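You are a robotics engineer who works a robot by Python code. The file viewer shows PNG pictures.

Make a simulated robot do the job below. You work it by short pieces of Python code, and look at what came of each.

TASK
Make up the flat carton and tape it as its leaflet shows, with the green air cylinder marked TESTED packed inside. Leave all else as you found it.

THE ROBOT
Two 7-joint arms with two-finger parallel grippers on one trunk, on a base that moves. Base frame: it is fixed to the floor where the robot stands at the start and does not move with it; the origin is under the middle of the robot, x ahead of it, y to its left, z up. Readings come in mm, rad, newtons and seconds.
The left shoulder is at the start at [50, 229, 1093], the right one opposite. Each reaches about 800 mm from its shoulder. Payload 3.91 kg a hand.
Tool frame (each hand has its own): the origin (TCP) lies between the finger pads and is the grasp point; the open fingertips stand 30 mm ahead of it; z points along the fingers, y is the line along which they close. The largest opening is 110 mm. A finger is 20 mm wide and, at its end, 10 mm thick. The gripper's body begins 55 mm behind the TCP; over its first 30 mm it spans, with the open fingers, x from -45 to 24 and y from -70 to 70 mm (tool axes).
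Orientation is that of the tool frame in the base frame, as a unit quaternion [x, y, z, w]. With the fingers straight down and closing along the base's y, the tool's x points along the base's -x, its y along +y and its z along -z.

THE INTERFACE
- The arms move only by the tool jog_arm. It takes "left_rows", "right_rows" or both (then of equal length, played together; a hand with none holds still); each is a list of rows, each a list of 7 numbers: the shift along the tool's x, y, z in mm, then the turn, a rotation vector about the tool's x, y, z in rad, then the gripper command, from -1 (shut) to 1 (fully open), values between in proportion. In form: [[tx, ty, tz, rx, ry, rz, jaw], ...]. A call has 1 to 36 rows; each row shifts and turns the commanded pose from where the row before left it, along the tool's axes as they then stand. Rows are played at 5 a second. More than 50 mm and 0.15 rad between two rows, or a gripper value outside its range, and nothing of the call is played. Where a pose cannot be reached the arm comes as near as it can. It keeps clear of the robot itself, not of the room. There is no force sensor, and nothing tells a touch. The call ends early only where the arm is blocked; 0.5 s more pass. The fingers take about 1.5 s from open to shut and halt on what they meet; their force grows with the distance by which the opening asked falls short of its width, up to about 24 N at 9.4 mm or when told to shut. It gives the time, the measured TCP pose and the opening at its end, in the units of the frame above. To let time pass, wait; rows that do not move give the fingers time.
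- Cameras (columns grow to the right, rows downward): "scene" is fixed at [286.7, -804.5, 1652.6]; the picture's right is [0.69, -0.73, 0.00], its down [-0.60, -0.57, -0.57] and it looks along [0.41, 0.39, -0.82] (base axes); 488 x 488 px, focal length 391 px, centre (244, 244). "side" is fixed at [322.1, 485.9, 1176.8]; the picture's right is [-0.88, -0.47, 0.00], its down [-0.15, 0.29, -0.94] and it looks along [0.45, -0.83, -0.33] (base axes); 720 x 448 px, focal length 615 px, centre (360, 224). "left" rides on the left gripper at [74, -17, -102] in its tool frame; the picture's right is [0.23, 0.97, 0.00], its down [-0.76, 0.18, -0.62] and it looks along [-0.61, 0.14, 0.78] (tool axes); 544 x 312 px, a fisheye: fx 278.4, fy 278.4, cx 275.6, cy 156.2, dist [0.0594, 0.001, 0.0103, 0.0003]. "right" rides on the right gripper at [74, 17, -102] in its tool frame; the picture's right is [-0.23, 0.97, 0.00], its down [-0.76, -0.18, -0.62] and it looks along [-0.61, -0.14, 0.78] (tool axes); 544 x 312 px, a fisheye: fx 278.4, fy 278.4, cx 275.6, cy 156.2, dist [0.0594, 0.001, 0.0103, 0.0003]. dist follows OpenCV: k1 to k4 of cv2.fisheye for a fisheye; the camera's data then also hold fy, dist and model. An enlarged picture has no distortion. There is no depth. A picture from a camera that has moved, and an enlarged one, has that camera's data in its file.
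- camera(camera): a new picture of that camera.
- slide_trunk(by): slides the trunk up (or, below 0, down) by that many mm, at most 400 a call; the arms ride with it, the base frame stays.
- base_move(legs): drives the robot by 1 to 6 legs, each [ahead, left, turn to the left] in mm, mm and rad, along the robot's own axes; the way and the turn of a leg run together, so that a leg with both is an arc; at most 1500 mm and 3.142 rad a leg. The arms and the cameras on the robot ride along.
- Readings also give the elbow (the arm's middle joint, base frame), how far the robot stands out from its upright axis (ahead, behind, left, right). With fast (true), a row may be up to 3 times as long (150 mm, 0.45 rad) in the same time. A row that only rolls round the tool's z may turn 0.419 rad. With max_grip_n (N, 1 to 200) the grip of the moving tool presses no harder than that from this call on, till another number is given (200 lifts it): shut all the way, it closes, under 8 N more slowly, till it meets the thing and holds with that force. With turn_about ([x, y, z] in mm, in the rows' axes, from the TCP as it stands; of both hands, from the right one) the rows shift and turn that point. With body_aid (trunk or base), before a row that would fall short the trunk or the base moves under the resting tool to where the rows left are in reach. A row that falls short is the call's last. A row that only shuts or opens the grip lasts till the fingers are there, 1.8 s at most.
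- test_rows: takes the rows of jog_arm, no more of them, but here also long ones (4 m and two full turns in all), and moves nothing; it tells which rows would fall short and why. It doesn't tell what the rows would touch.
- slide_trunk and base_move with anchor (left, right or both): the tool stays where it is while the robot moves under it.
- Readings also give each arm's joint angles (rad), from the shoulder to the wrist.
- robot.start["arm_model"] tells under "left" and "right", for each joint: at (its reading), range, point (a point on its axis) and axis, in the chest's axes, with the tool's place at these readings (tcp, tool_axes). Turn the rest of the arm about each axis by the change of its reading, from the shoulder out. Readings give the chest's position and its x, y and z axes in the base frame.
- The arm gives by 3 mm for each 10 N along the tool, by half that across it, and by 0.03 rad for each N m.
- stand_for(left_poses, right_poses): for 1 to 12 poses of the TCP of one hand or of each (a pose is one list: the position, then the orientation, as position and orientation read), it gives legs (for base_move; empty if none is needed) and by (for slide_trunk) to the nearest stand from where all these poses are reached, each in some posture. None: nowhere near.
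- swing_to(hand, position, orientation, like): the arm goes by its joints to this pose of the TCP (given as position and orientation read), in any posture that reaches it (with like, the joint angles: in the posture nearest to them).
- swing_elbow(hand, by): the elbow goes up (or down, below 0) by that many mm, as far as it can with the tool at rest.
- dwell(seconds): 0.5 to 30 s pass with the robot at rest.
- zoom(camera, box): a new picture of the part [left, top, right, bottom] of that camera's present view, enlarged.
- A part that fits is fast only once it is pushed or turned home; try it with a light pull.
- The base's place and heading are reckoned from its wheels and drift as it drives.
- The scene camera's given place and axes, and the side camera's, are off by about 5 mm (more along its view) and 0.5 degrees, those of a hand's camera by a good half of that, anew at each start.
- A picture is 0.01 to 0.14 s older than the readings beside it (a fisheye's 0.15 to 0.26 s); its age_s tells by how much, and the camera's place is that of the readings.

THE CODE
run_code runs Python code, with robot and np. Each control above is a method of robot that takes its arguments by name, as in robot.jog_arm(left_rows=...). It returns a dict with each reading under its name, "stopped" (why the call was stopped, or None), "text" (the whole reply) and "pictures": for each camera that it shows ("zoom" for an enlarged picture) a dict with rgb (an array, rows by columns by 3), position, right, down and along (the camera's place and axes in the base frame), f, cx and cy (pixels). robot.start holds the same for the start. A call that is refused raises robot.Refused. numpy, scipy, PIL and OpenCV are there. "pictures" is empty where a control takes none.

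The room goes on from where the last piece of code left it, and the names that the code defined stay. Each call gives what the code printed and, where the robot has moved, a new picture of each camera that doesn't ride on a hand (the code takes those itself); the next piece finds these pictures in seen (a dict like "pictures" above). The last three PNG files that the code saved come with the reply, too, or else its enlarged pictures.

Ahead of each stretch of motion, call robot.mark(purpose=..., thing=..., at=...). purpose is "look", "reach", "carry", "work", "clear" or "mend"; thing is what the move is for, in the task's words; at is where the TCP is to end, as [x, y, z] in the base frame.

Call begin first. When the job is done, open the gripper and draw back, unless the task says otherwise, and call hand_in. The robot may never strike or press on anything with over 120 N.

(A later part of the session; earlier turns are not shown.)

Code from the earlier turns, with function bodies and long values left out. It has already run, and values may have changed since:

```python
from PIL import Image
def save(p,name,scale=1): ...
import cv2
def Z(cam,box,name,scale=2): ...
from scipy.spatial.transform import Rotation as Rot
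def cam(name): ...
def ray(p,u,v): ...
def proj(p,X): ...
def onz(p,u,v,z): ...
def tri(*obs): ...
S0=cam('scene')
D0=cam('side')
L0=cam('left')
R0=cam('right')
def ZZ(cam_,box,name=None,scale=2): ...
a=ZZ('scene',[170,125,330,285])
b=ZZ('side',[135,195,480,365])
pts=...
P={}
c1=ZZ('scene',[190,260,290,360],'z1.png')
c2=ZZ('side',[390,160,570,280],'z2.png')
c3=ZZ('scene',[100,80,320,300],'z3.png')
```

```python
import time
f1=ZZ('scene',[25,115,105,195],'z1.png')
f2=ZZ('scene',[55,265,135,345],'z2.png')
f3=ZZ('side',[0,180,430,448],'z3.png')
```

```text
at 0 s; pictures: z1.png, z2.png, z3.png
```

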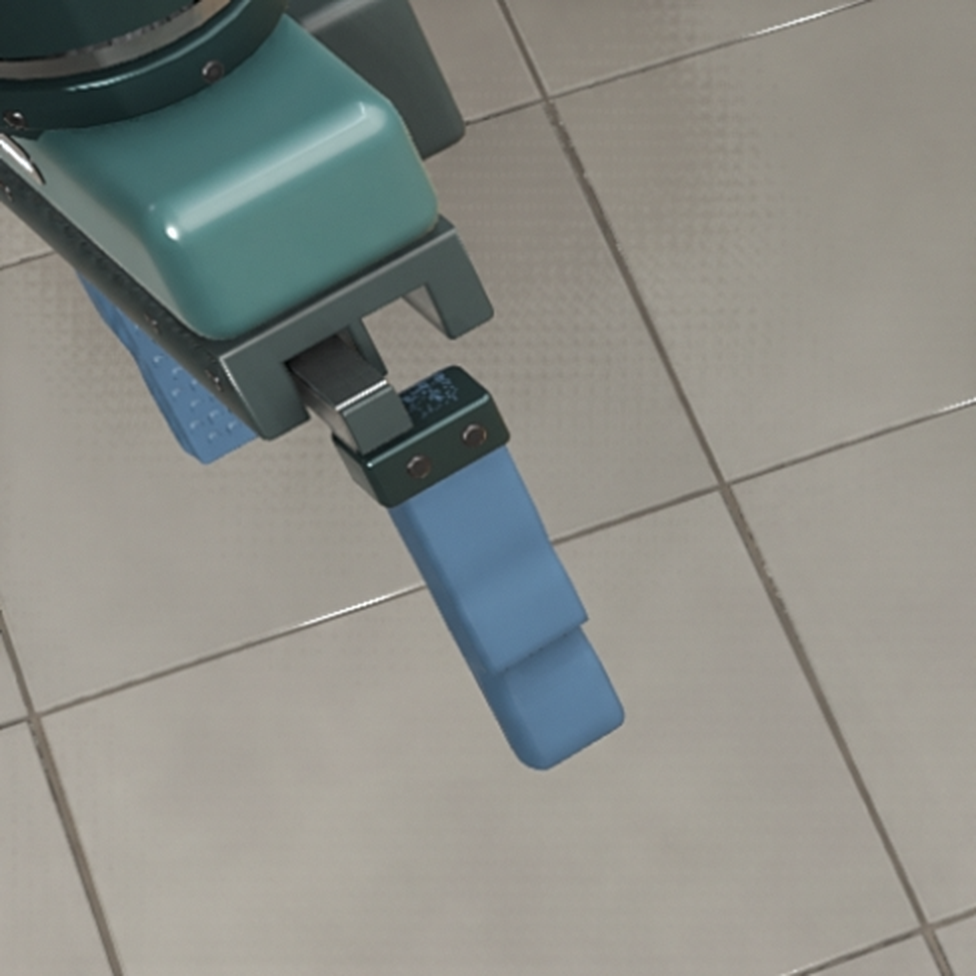

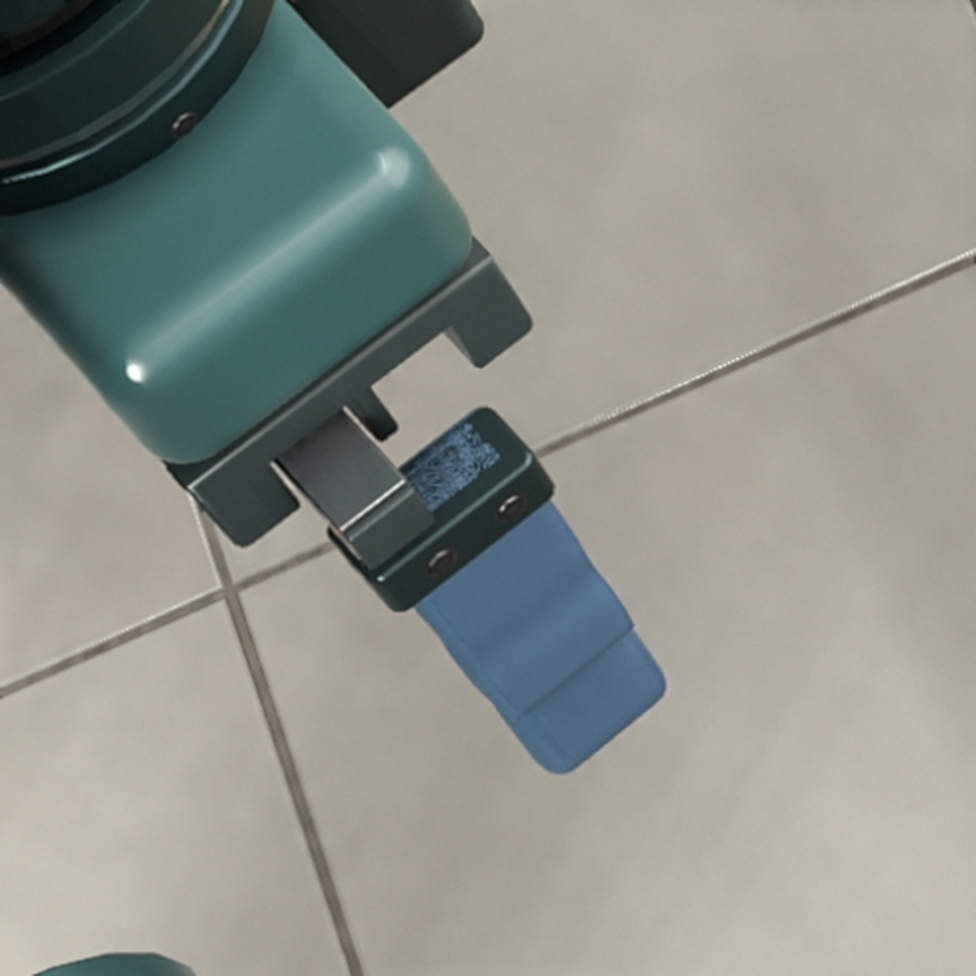

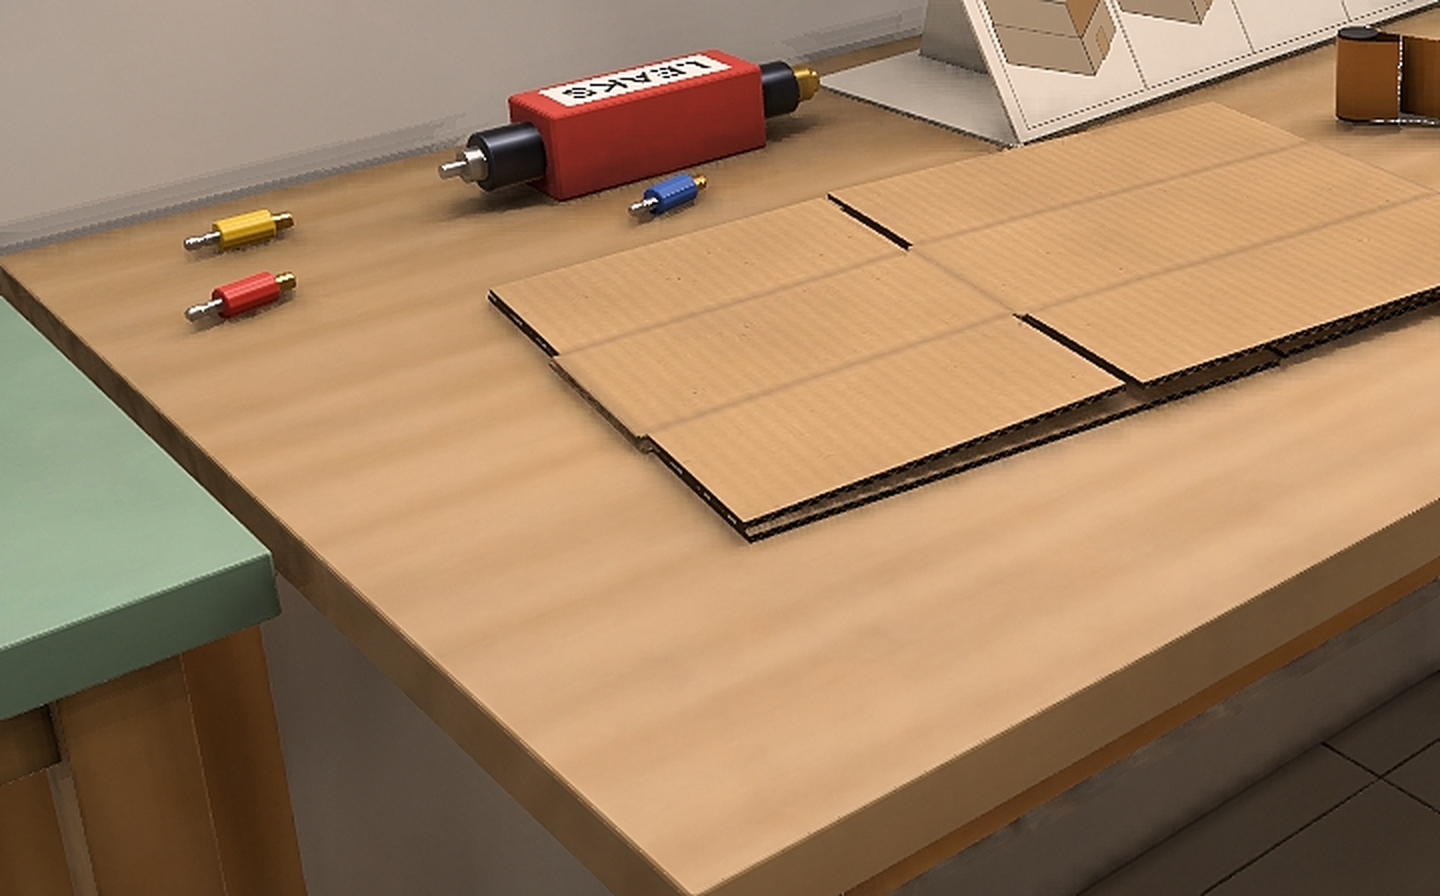

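```python
from PIL import ImageDraw
def pose(r,h): return np.array(r[h+'_position'],float),Rot.from_quat(r[h+'_orientation']).as_matrix()
def boxedges(lo,hi):
    E=[];c=[lo,hi]
    for ax in range(3):
        o=[i for i in range(3) if i!=ax]
        for i in (0,1):
            for j in (0,1):
                p=np.zeros(3);q=np.zeros(3);p[ax]=lo[ax];q[ax]=hi[ax]
                p[o[0]]=q[o[0]]=c[i][o[0]];p[o[1]]=q[o[1]]=c[j][o[1]];E.append((p,q))
    return E
def finger_edges(p,R,gap):
    E=boxedges([-10,gap/2,0],[10,gap/2+10,30])+boxedges([-10,-gap/2-10,0],[10,-gap/2,30])
    return [(p+R@a_,p+R@b_) for a_,b_ in E]
def overlay(q,edges,name,col=(255,0,0),pts=None):
    im=Image.fromarray(q['rgb']); s=q.get('scale',1)
    if s!=1: im=im.resize((int(im.width*s),int(im.height*s)),Image.LANCZOS)
    d=ImageDraw.Draw(im)
    for a_,b_ in edges:
        uv=proj(q,np.linspace(a_,b_,8)); d.line([tuple(x) for x in uv],fill=col,width=1)
    if pts is not None:
        for x in proj(q,pts): d.ellipse([x[0]-3,x[1]-3,x[0]+3,x[1]+3],outline=(0,255,255))
    im.save(name)
E=finger_edges(*pose(robot.start,'left'),110)+finger_edges(*pose(robot.start,'right'),110)
overlay(f1,E,'z1.png');overlay(f2,E,'z2.png');overlay(c2,E,'z3.png')
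```

```text
at 0 s; pictures: z1.png, z2.png, z3.png
```

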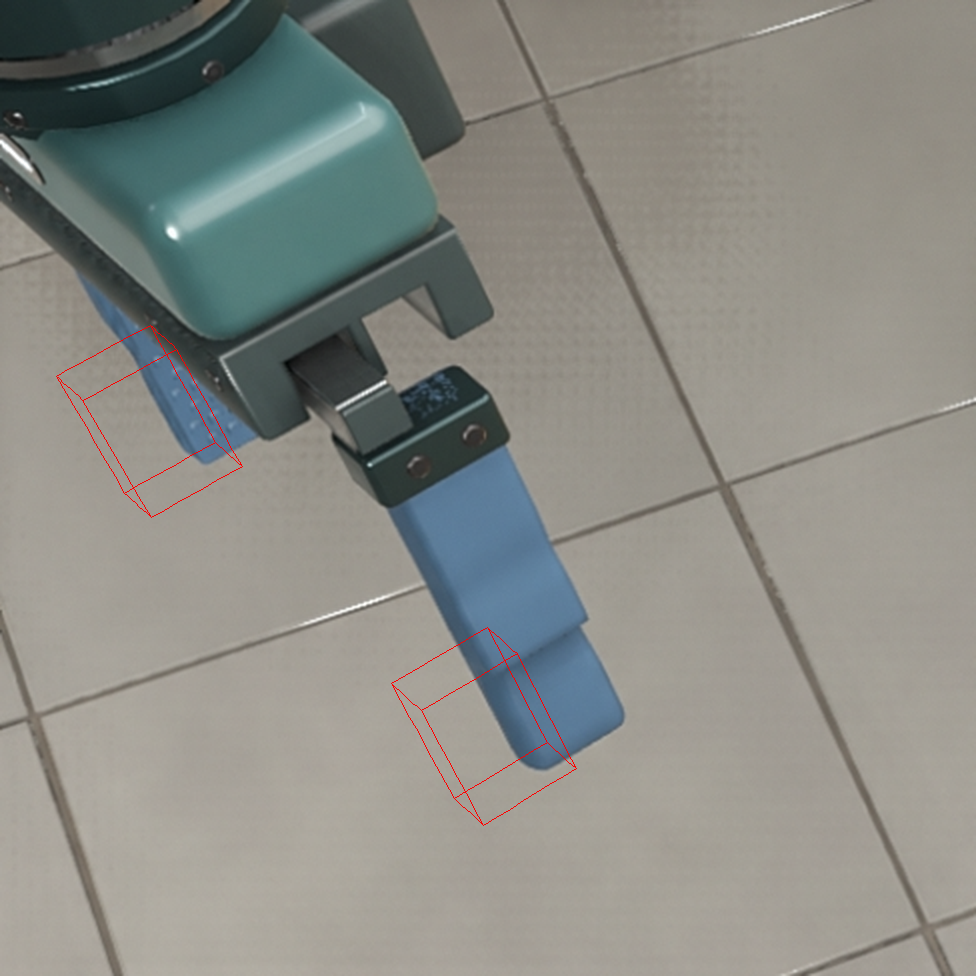

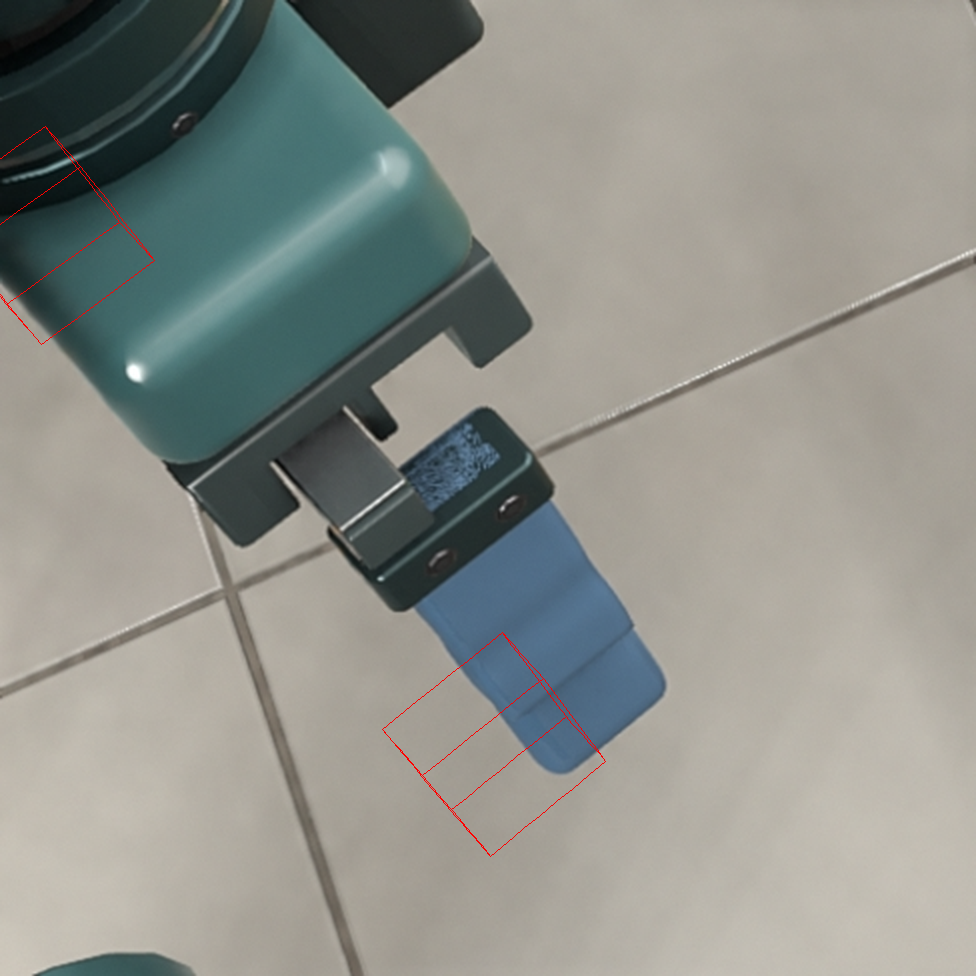

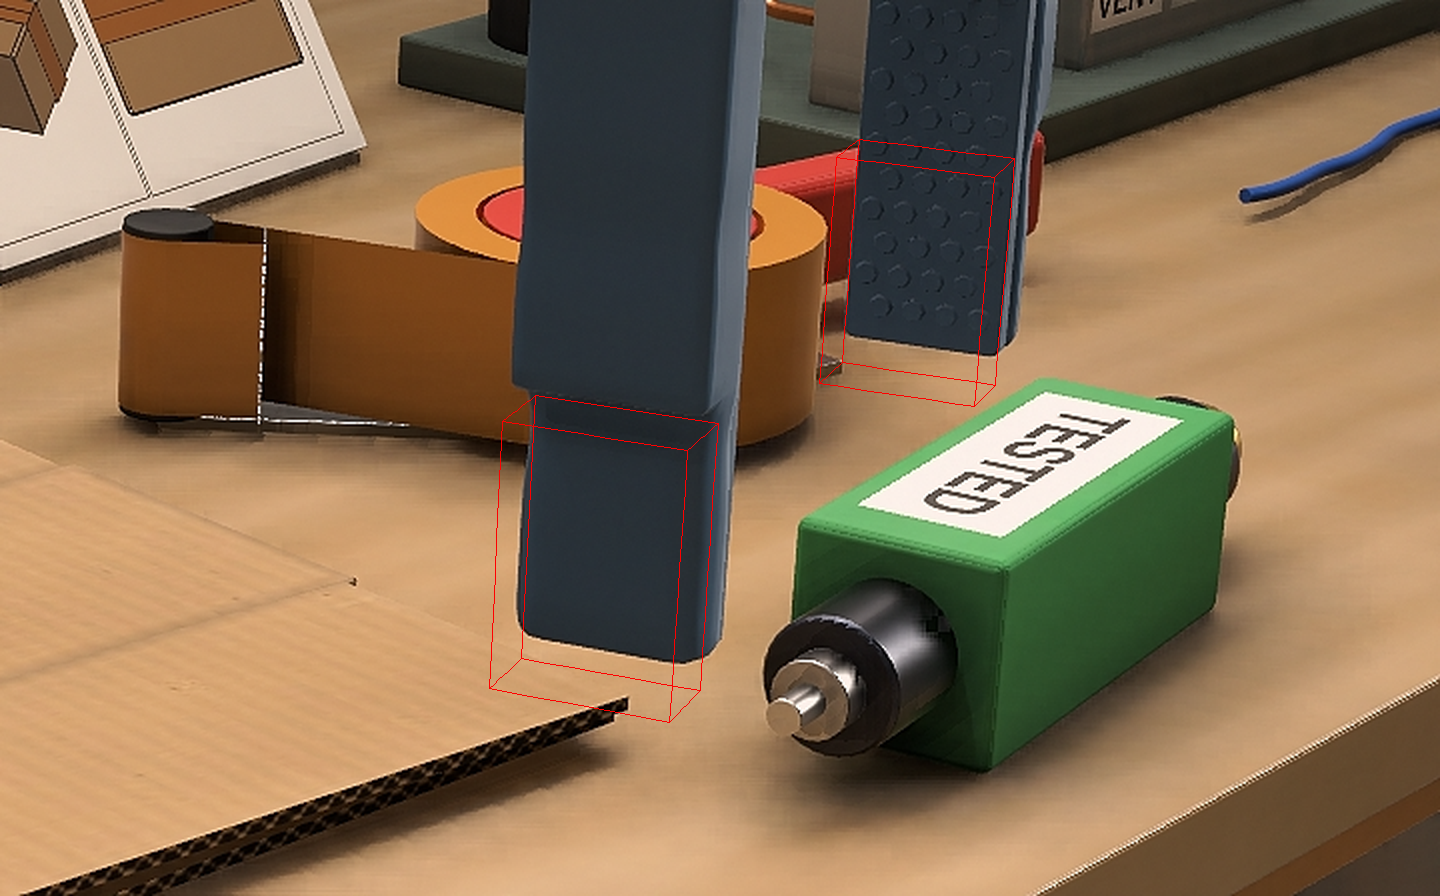

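```python
h1=ZZ('left',[0,40,200,200],'z1.png')
h2=ZZ('left',[260,80,460,240],'z2.png')
h3=ZZ('right',[140,100,320,230],'z3.png')
print({k:v for k,v in h1.items() if k!='rgb'})
```

```text
{'position': array([ 391.5,  -30.7, 1129.1]), 'right': array([-0.2,  1. , -0. ]), 'down': array([0.8, 0.2, 0.6]), 'along': array([ 0.6,  0.1, -0.8]), 'f': 934.0, 'cx': 1347.6, 'cy': 726.4, 'age_s': 0.241, 'scale': 2}
at 0 s; pictures: z1.png, z2.png, z3.png
```

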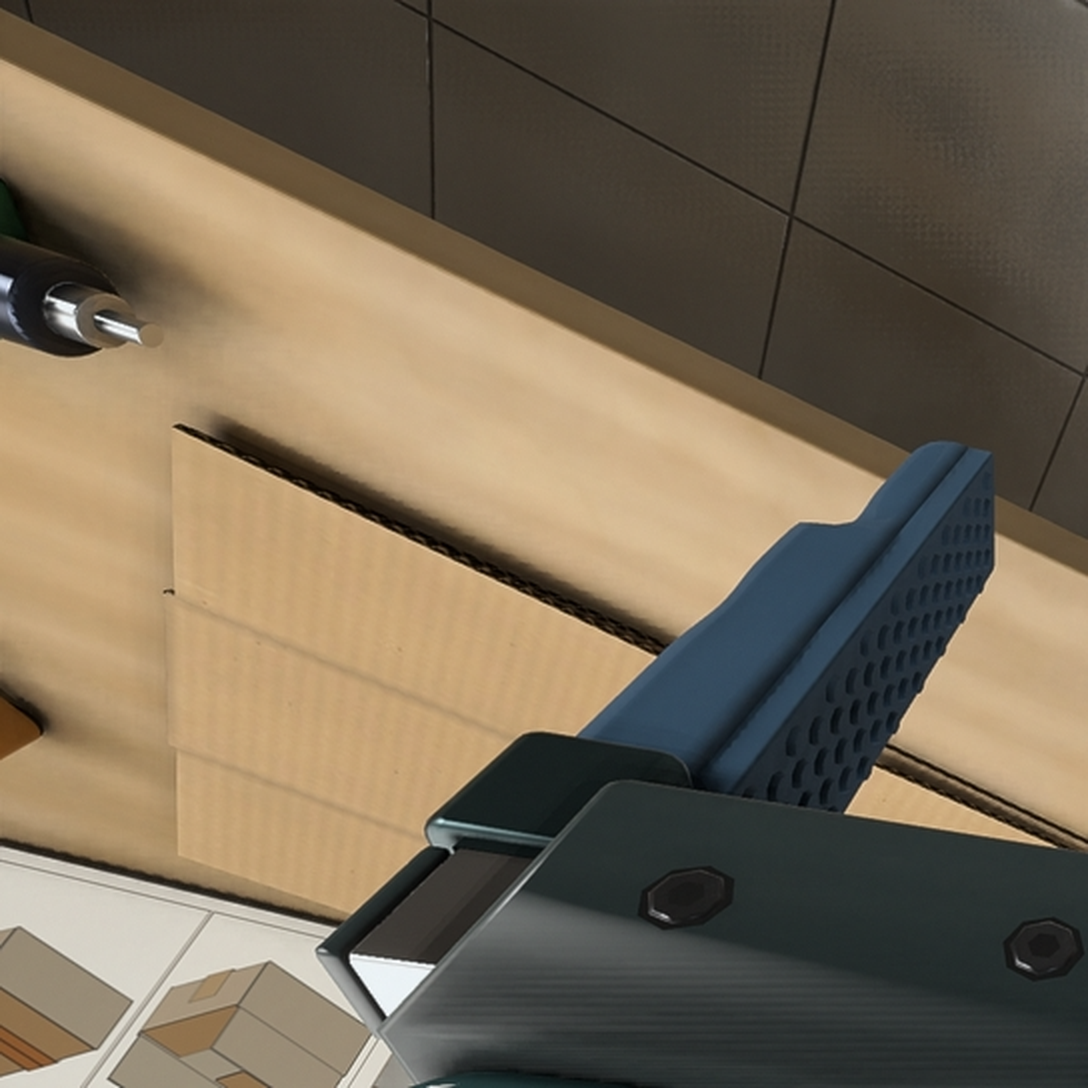

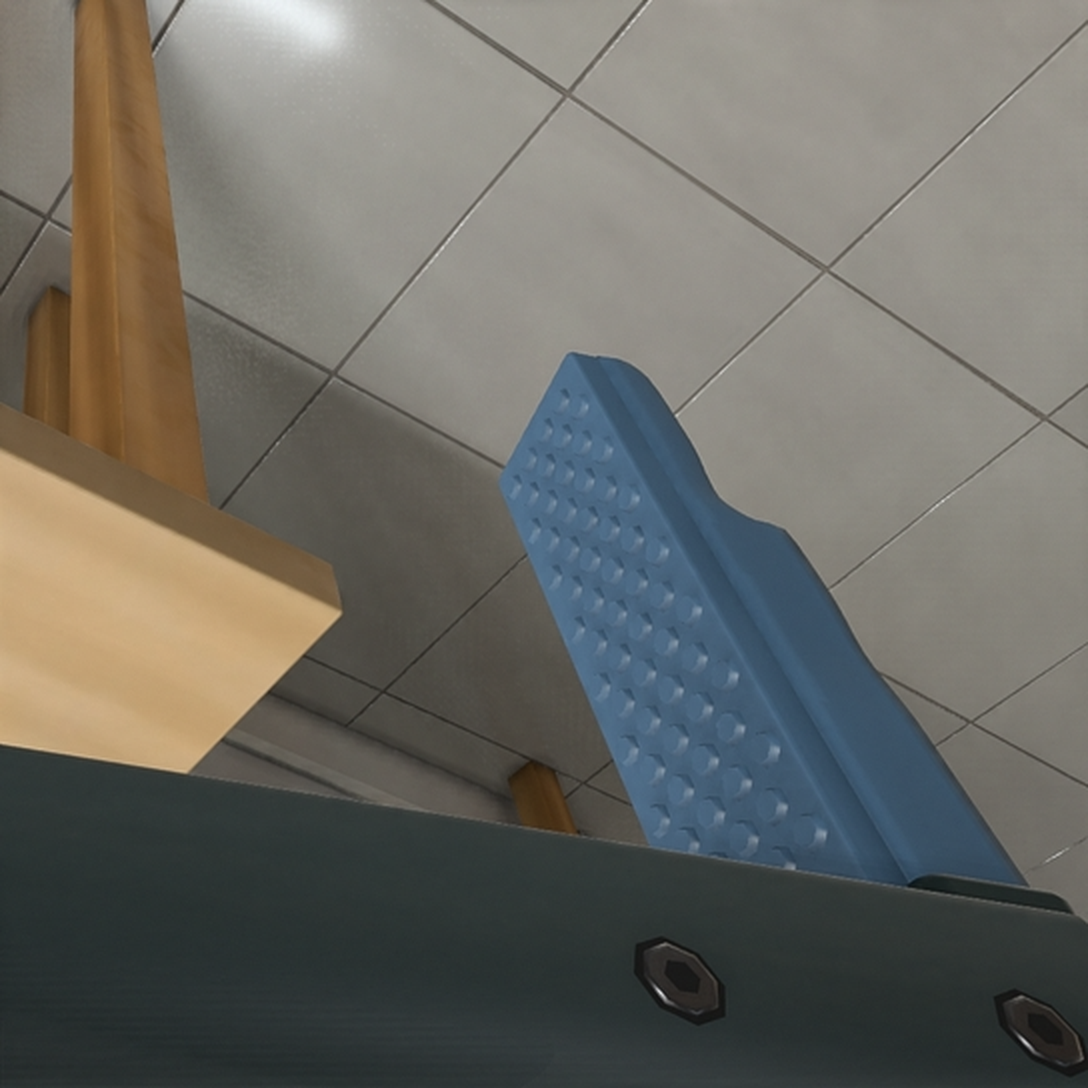

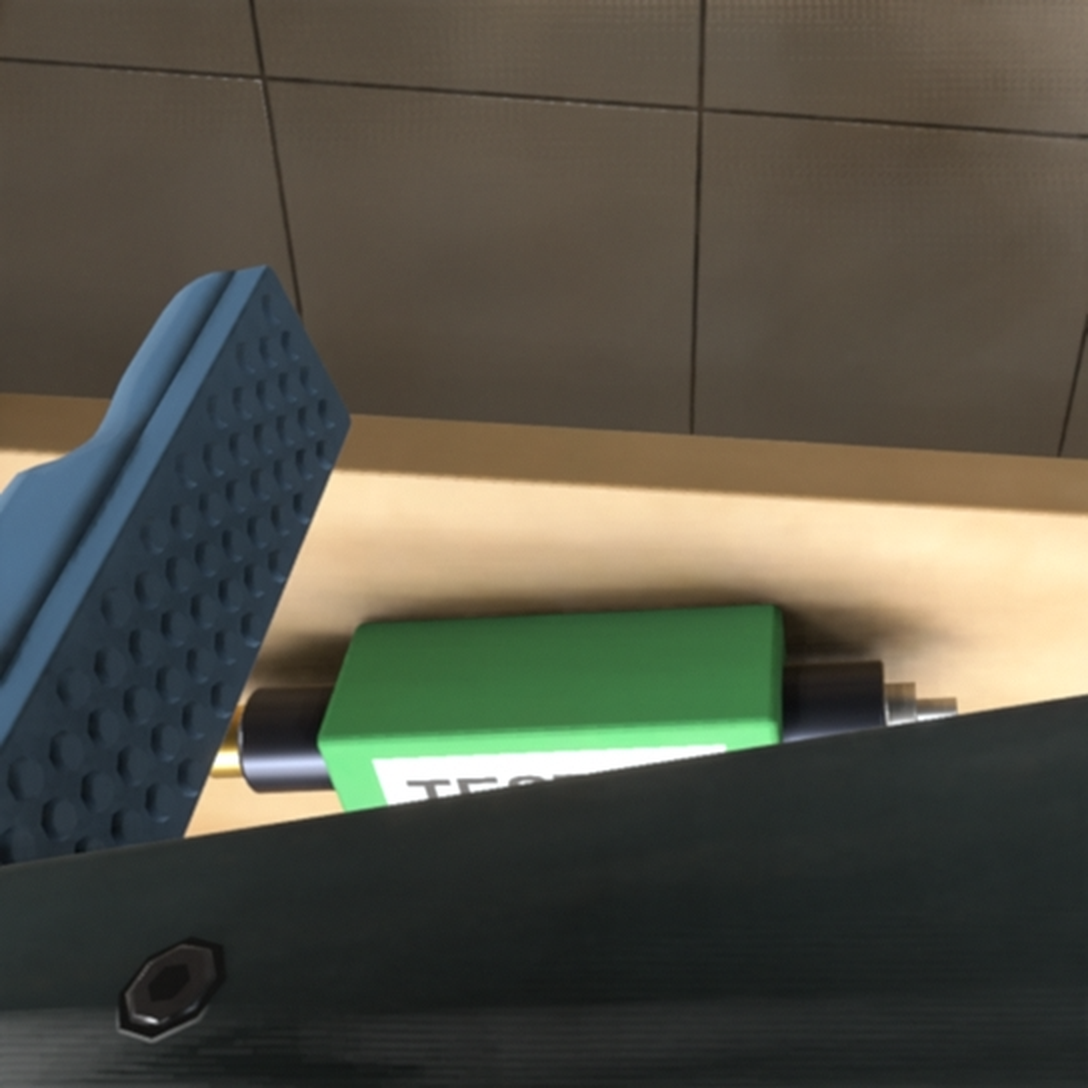

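```python
h4=ZZ('right',[360,60,544,200],'z1.png')
l1=ZZ('scene',[305,105,488,325],'z2.png')
l2=ZZ('side',[240,55,440,230],'z3.png')
```

```text
at 0 s; pictures: z1.png, z2.png, z3.png
```

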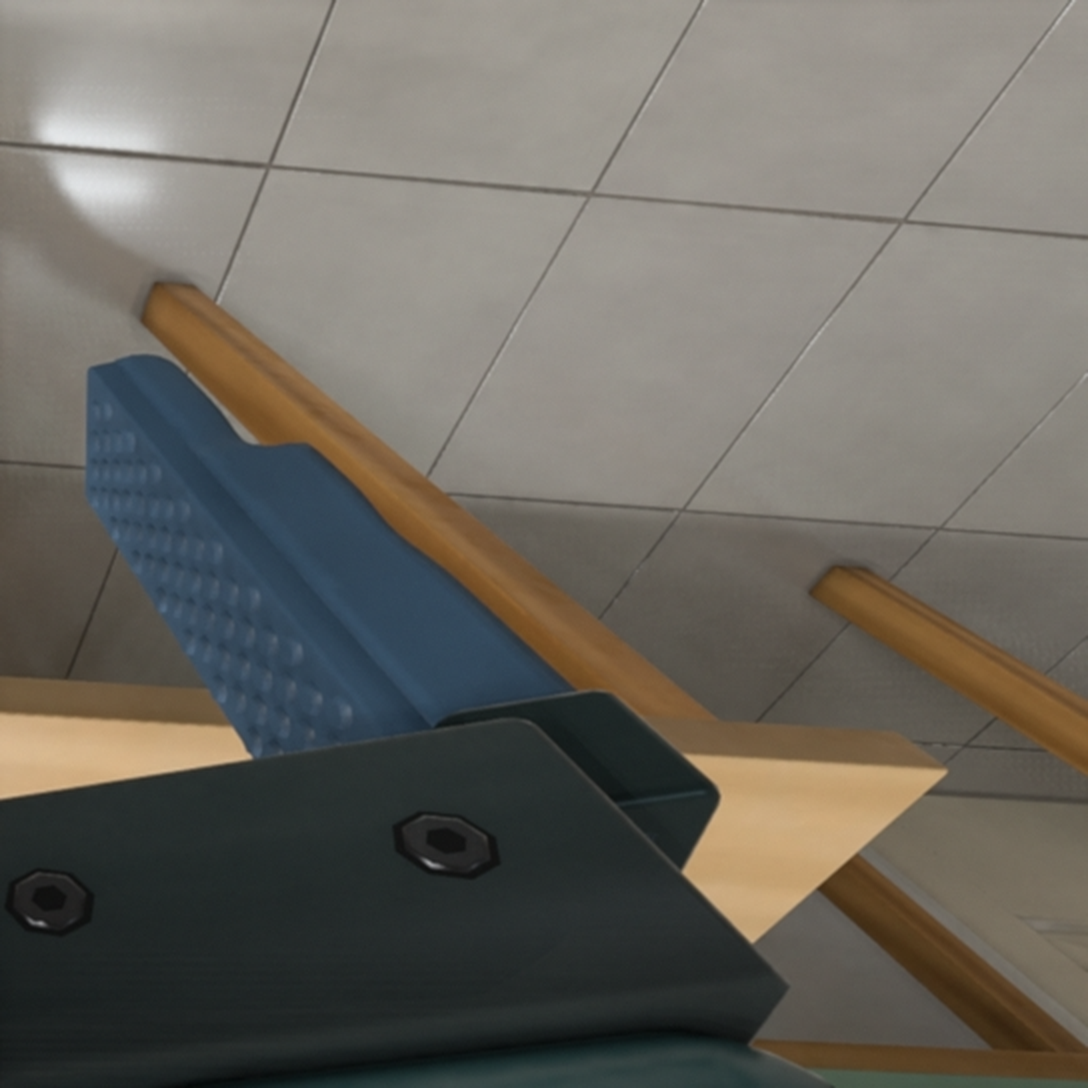

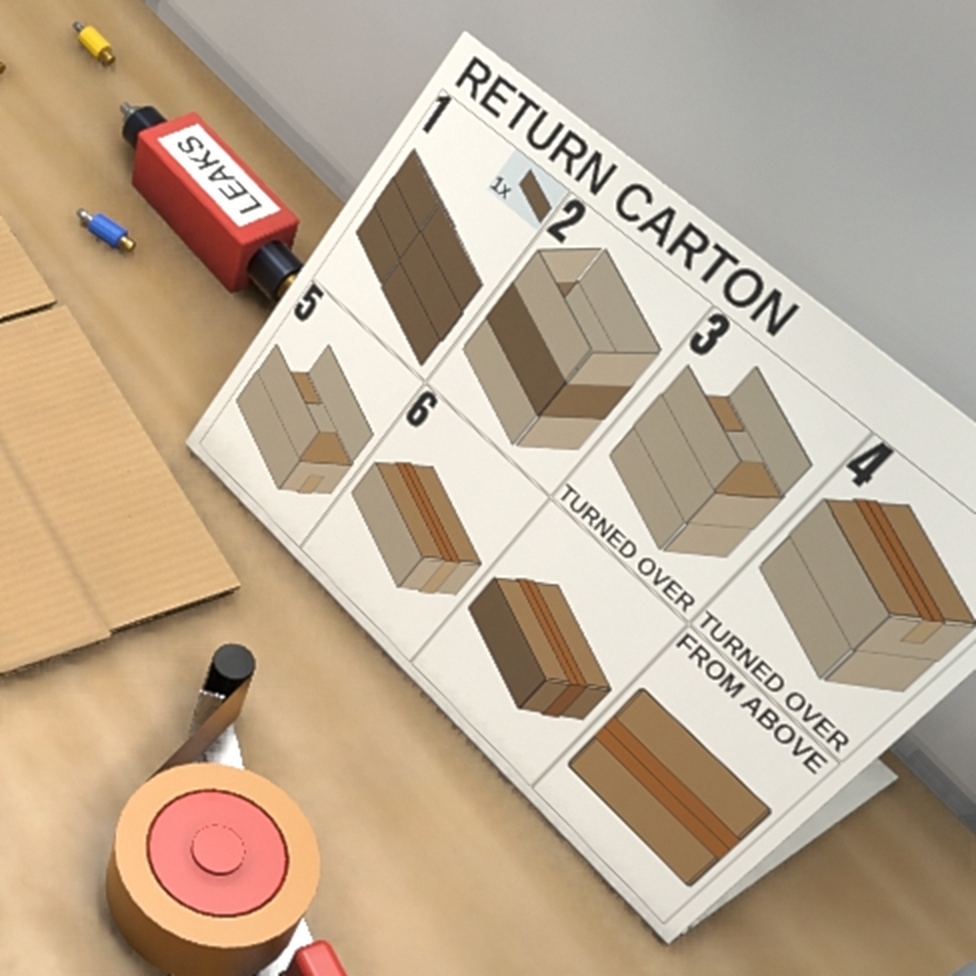

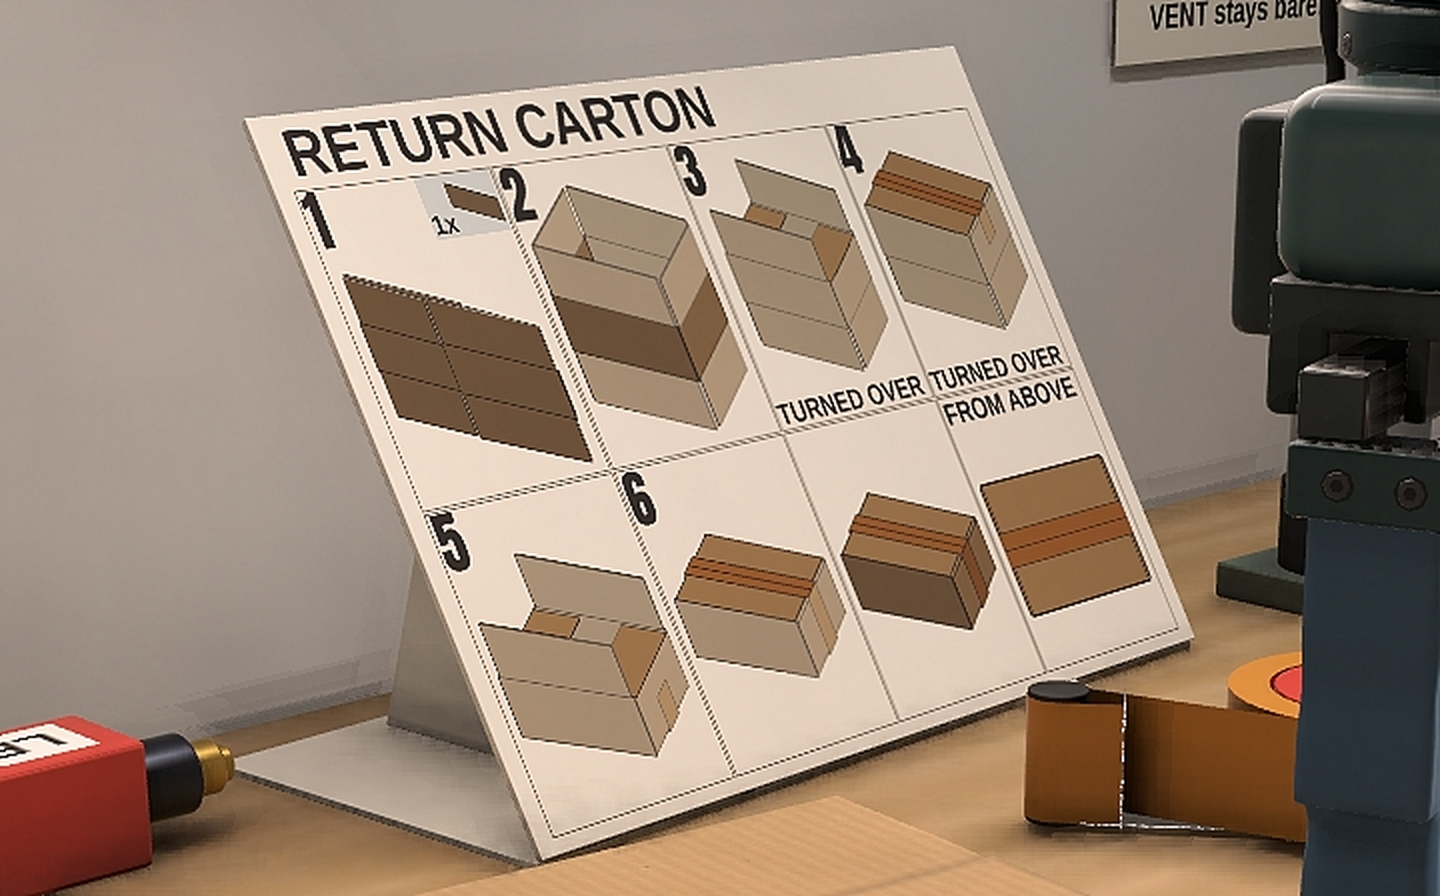

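```python
from scipy.optimize import least_squares
for q in (a,c1,c3,f1,f2,l1): q['cam']='scene'; q['ep']=0
for q in (b,c2,f3,l2): q['cam']='side'; q['ep']=0
for q in (h1,h2): q['cam']='left'; q['ep']=0
for q in (h3,h4): q['cam']='right'; q['ep']=0
OBS=[]  # (pic,u,v,key,sigma_mm)  key: name | ('known',xyz,epoch) | ('tile',)
def add(q,uv,key,s=0.6): OBS.append((q,uv[0],uv[1],key,s))
for k,(s,d) in pts.items(): add(a,s,k,0.7); add(b,d,k,0.7)
pl,Rl=pose(robot.start,'left'); pr,Rr=pose(robot.start,'right')
def K(p,R,x,ep=0): return ('known',p+R@np.array(x,float),ep)
add(f1,(535,777),K(pl,Rl,[10,-65,30]),1);add(f1,(629,719),K(pl,Rl,[-10,-65,30]),1);add(f1,(204,466),K(pl,Rl,[10,55,30]),0.6)
add(f2,(559,780),K(pr,Rr,[10,-65,30]),1);add(f2,(672,690),K(pr,Rr,[-10,-65,30]),1)
add(c2,(515,633),K(pl,Rl,[-10,65,30]),1);add(c2,(693,667),K(pl,Rl,[10,65,30]),1);add(c2,(845,334),K(pl,Rl,[-10,-55,30]),.5);add(c2,(999,357),K(pl,Rl,[10,-55,30]),.5)
add(h1,(993,451),K(pl,Rl,[10,-55,30]),.3);add(h1,(995,568),K(pl,Rl,[-10,-55,30]),.3);add(h2,(570,351),K(pl,Rl,[10,55,30]),.3);add(h2,(498,478),K(pl,Rl,[-10,55,30]),.3)
add(h3,(266,263),K(pr,Rr,[10,-55,30]),.3);add(h3,(352,418),K(pr,Rr,[-10,-55,30]),.3);add(h4,(88,368),K(pr,Rr,[10,55,30]),.3);add(h4,(85,496),K(pr,Rr,[-10,55,30]),.3)
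for k,s,d in (('lab1',(360,218),(858,504)),('lab2',(245,291),(1000,537)),('lab3',(487,602),(1184,422)),('lab4',(606,520),(1043,392))): add(c1,s,k,.4);add(c2,d,k,.4)
add(h3,(372,759),'lab3',.4);add(h3,(726,744),'lab2',.4)
add(h1,(173,429),'nearRight',.5);add(h1,(179,855),'farRight',.8);add(c2,(628,698),'nearRight',.4);add(c1,(339,96),'nearRight',.4)
add(h1,(150,335),'rod',.5);add(c2,(785,716),'rod',.5)
add(c3,(82,336),'tabNL',.7);add(h2,(342,612),'tabNL',.5);add(h4,(947,771),'tabNL',.7)
for k,s,d in (('lfTL',(464,33),(249,120)),('lfBL',(187,443),(541,860)),('lfBR',(667,939),(1194,637)),('lfx1',(427,383),(612,470)),('lfx2',(552,497),(783,433)),('lfx3',(689,622),(936,399)),('lfb1',(301,546),(734,773))): add(l1,s,k,.7);add(l2,d,k,.7)
add(h1,(210,913),'lfb1',1)
tiles=[(f1,(546,98)),(f1,(724,486)),(f1,(35,717)),(f1,(928,927)),(f2,(229,590)),(c3,(89,122)),(c3,(162,253)),(c3,(89,680)),(c3,(189,897)),
(h1,(430,16)),(h1,(791,215)),(h1,(1083,374)),(h2,(567,95)),(h2,(826,269)),(h2,(1045,418)),(h2,(333,374)),(h2,(385,691)),(h2,(974,723)),(h2,(47,219)),
(h3,(264,77)),(h3,(701,109)),(h4,(269,166)),(h4,(591,194)),(h4,(903,221)),(h4,(682,510)),(h4,(941,528)),(f3,(1381,777))]
th=np.radians(-25)
for q,uv in tiles:
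    X=onz(q,*uv,0); print(q['cam'],X[:2],(X[0]*np.cos(th)+X[1]*np.sin(th)).round(),(-X[0]*np.sin(th)+X[1]*np.cos(th)).round())
```

```text
scene [1022.8 1459. ] 310.0 1755.0
scene [ 919.4 1134.7] 354.0 1417.0
scene [ 601.6 1238. ] 22.0 1376.0
scene [817.8 814.1] 397.0 1083.0
scene [295.5 276.8] 151.0 376.0
scene [1345.7 1353.4] 648.0 1795.0
scene [1238.  1034.1] 685.0 1460.0
scene [713.8 493.9] 438.0 749.0
scene [613.3 177.2] 481.0 420.0
left [ 619.  -885.8] 935.0 -541.0
left [ 720.1 -570. ] 893.0 -212.0
left [ 818.8 -254.3] 850.0 116.0
left [703.4 485.3] 432.0 737.0
left [802.1 804.1] 387.0 1068.0
left [ 903.  1124.7] 343.0 1401.0
left [1021.8  385.7] 763.0 781.0
left [1440.7  608.1] 1049.0 1160.0
left [1324.5 1351.8] 629.0 1785.0
left [922.5  66.6] 808.0 450.0
right [ 618.6 -887.9] 936.0 -543.0
right [ 719.  -570.5] 893.0 -213.0
right [600.6 163.8] 475.0 402.0
right [700.5 481.3] 431.0 732.0
right [800.1 798.3] 388.0 1062.0
right [1117.5  698.7] 717.0 1106.0
right [1217.1 1018.1] 673.0 1437.0
side [  941.4 -1012.2] 1281.0 -520.0
at 0 s; pictures: none, as the robot has not moved
```

```python
th0=np.radians(-17.7); s0=332.; g0=np.array([719.5,-570.])
for q,uv in tiles:
    X=onz(q,*uv,0)[:2]-g0
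    i=round((X[0]*np.cos(th0)+X[1]*np.sin(th0))/s0); j=round((-X[0]*np.sin(th0)+X[1]*np.cos(th0))/s0)
    add(q,uv,('tile',i,j),1.5)
CAMS=['scene','side','left','right']
CAL={c:np.zeros(6) for c in CAMS}; EPT={0:np.zeros(3)}; CUR=0
def Rz(t): c,s=np.cos(t),np.sin(t); return np.array([[c,-s,0],[s,c,0],[0,0,1.]])
def corr(q,cal=None,ept=None):
    cal=cal or CAL; ept=ept or EPT
    c=cal[q['cam']]; A=np.stack([q['right'],q['down'],q['along']],1).astype(float)
    pos=np.array(q['position'],float)+A@c[:3]; A=A@Rot.from_rotvec(c[3:]).as_matrix()
    e=ept[0 if q['cam'] in('scene','side') else q['ep']]
    Re=Rz(e[2]); pos=Re@pos+np.array([e[0],e[1],0]); A=Re@A
    o=dict(q); o['position']=pos;o['right']=A[:,0];o['down']=A[:,1];o['along']=A[:,2]; return o
PT={}; SAMEZ=[['lab1','lab2','lab3','lab4'],['lfBL','lfBR'],['lfx1','lfx2','lfx3']]
GRID=np.array([719.5,-570.,th0,s0])
def bundle(verbose=True):
    global CAL,EPT,GRID
    names=sorted({o[3] for o in OBS if isinstance(o[3],str)})
    for n in names:
        if n not in PT:
            ob=[(corr(o[0]),o[1],o[2]) for o in OBS if isinstance(o[3],str) and o[3]==n]
            PT[n]=tri(*ob)[0]
    eps=[e for e in EPT if e!=CUR]
    x0=np.concatenate([CAL[c] for c in CAMS]+[EPT[e] for e in eps]+[GRID]+[PT[n] for n in names])
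    def unpack(x):
        cal={c:x[6*i:6*i+6] for i,c in enumerate(CAMS)}; k=24; ept={CUR:np.zeros(3)}
        for e in eps: ept[e]=x[k:k+3];k+=3
        g=x[k:k+4];k+=4
        return cal,ept,g,{n:x[k+3*i:k+3*i+3] for i,n in enumerate(names)}
    def res(x,detail=False):
        cal,ept,g,pt=unpack(x); r=[];cache={};det=[]
        for q,u,v,key,s in OBS:
            if id(q) not in cache: cache[id(q)]=corr(q,cal,ept)
            qq=cache[id(q)]
            if isinstance(key,str): X=pt[key]
            elif key[0]=='known': e=ept[key[2]]; X=Rz(e[2])@key[1]+np.array([e[0],e[1],0])
            else: X=Rz(g[2])@np.array([key[1]*g[3],key[2]*g[3],0])+np.array([g[0],g[1],0])
            d=(proj(qq,X)[0]-[u,v])*np.linalg.norm(X-qq['position'])/qq['f']
            r+=list(d/s); det.append((q['cam'],q['ep'],key if isinstance(key,str) else key[0],d))
        for c in CAMS:
            sg=np.array([5,5,8,.009,.009,.009]) if c in('scene','side') else np.array([3,3,4,.006,.006,.006])
            r+=list(cal[c]/sg)
        for e in eps: r+=list(ept[e]/np.array([30,30,.04]))
        for grp in SAMEZ:
            zz=np.array([pt[n][2] for n in grp]); r+=list((zz-zz.mean())/0.3)
        return det if detail else np.array(r)
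    sol=least_squares(res,x0,loss='soft_l1',f_scale=2,x_scale='jac')
    CAL,EPT,GRID,pt=unpack(sol.x); PT.update(pt)
    if verbose:
        for c in CAMS: print(c,CAL[c][:3],np.degrees(CAL[c][3:]).round(2).tolist())
        print({e:(v[:2].round(1).tolist(),round(float(v[2]),4)) for e,v in EPT.items()},GRID[[0,1,3]],np.degrees(GRID[2]))
        for d in res(sol.x,True):
            if np.linalg.norm(d[3])>1.3: print('  res',d)
bundle()
for n in PT: print(n,PT[n])
```

```text
scene [-9.7  2.4 -9.9] [-0.37, 0.25, -0.35]
side [-2.8  2.6  2.5] [-0.41, 0.04, -0.12]
left [-0.6 -1.2  4.5] [0.28, -0.22, 0.07]
right [-2.4 -0.5  2.2] [0.13, -0.05, 0.08]
{0: ([0.0, 0.0], 0.0)} [ 714.4 -572.8  332. ] -17.563609466246028
  res ('side', 0, 'farRight', array([1.5, 0.2]))
  res ('scene', 0, 'tile', array([-5. ,  1.4]))
  res ('scene', 0, 'tile', array([ 1.1, -0.8]))
  res ('scene', 0, 'tile', array([1.4, 1.7]))
  res ('left', 0, 'tile', array([-0.8,  2.1]))
  res ('left', 0, 'tile', array([2.3, 2.2]))
  res ('left', 0, 'tile', array([ 0.7, -1.8]))
  res ('left', 0, 'tile', array([1.7, 0. ]))
  res ('left', 0, 'tile', array([-2.2,  1. ]))
  res ('left', 0, 'tile', array([-3.2, -0.6]))
  res ('left', 0, 'tile', array([ 0.2, -1.8]))
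  res ('right', 0, 'tile', array([-2.1,  1.4]))
farLeft [1047.7 -144.2  782.6]
farRight [ 869.4 -537.9  790.9]
lab1 [ 576.6 -465.7  828.7]
lab2 [ 543.1 -459.7  828.6]
lab3 [ 525.9 -558.1  828.6]
lab4 [ 560.3 -564.1  828.6]
leftFarCrease [ 965.1 -103.   783.5]
leftNearCrease [878.8 -64.5 783.8]
lfBL [ 941.8 -440.7  783.2]
lfBR [ 845.8 -846.9  783.5]
lfTL [1086.4 -475.  1042.1]
lfb1 [ 919.7 -547.1  790.1]
lfx1 [ 983.9 -562.7  902.4]
lfx2 [ 960.6 -660.5  902.4]
lfx3 [ 937.5 -757.8  902.5]
nearLeft [795.3 -29.1 785.3]
nearRight [ 612.5 -420.6  791.5]
rightNearCrease [ 692.6 -461.2  791.4]
rod [ 569.8 -395.7  804.8]
slotFarInner [ 891.4 -265.3  791.5]
slotFarL [ 974.  -308.4  791.4]
slotNearInner [ 802.8 -224.4  791.5]
slotNearL [ 717.5 -191.   791.7]
slotNearS [ 723.3 -186.   791.4]
tabNL [680.2 132.7 776.6]
at 0 s; pictures: none, as the robot has not moved
```

```python
def Zm(cam_,box,name=None,scale=2):
    q=ZZ(cam_,box,name,scale); q['cam']=cam_; q['ep']=CUR; return q
g1=Zm('scene',[285,243,355,313],'z1.png'); g2=Zm('side',[395,180,465,225],'z2.png')
HD=GRID[2]
def room(X): return Rz(-HD)@np.array(X,float)
for n in ('tabNL','nearLeft','nearRight','farLeft','farRight','lfBL','lfBR','lfTL','lab1','lab3','rod'): print(n,room(PT[n]))
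def plan(q,z,ur,vr,name,px=1.0):
    qq=corr(q); U,V=np.meshgrid(np.arange(ur[1],ur[0],-px),np.arange(vr[1],vr[0],-px),indexing='ij')
    X=(Rz(HD)@np.stack([U.ravel(),V.ravel(),np.full(U.size,z)])).T
    uv=proj(qq,X)/q.get('scale',1)-0.5
    im=cv2.remap(q['rgb'],uv[:,0].reshape(U.shape).astype('f4'),uv[:,1].reshape(U.shape).astype('f4'),cv2.INTER_CUBIC)
    im=Image.fromarray(im); d=ImageDraw.Draw(im)
    for u in range(int(np.ceil(ur[0]/100)*100),int(ur[1]),100): y=(ur[1]-u)/px; d.line([0,y,im.width,y],fill=(0,0,255)); d.text((2,y),str(u),fill=(0,0,0))
    for v in range(int(np.ceil(vr[0]/100)*100),int(vr[1]),100): x=(vr[1]-v)/px; d.line([x,0,x,im.height],fill=(0,0,255)); d.text((x+2,2),str(v),fill=(0,0,0))
    im.save(name)
sA=Zm('scene',[100,90,488,478]); plan(sA,779,(550,1350),(-900,450),'z3.png',1.0)
```

```text
tabNL [608.4 331.8 776.6]
nearLeft [767.  212.3 785.3]
nearRight [ 710.8 -216.2  791.5]
farLeft [1042.4  178.7  782.6]
farRight [ 991.2 -250.5  790.9]
lfBL [1030.9 -135.9  783.2]
lfBR [1062.  -552.1  783.5]
lfTL [1179.1 -125.  1042.1]
lab1 [ 690.3 -270.   828.7]
lab3 [ 669.8 -373.4  828.6]
rod [ 662.6 -205.3  804.8]
at 0 s; pictures: z1.png, z2.png, z3.png
```

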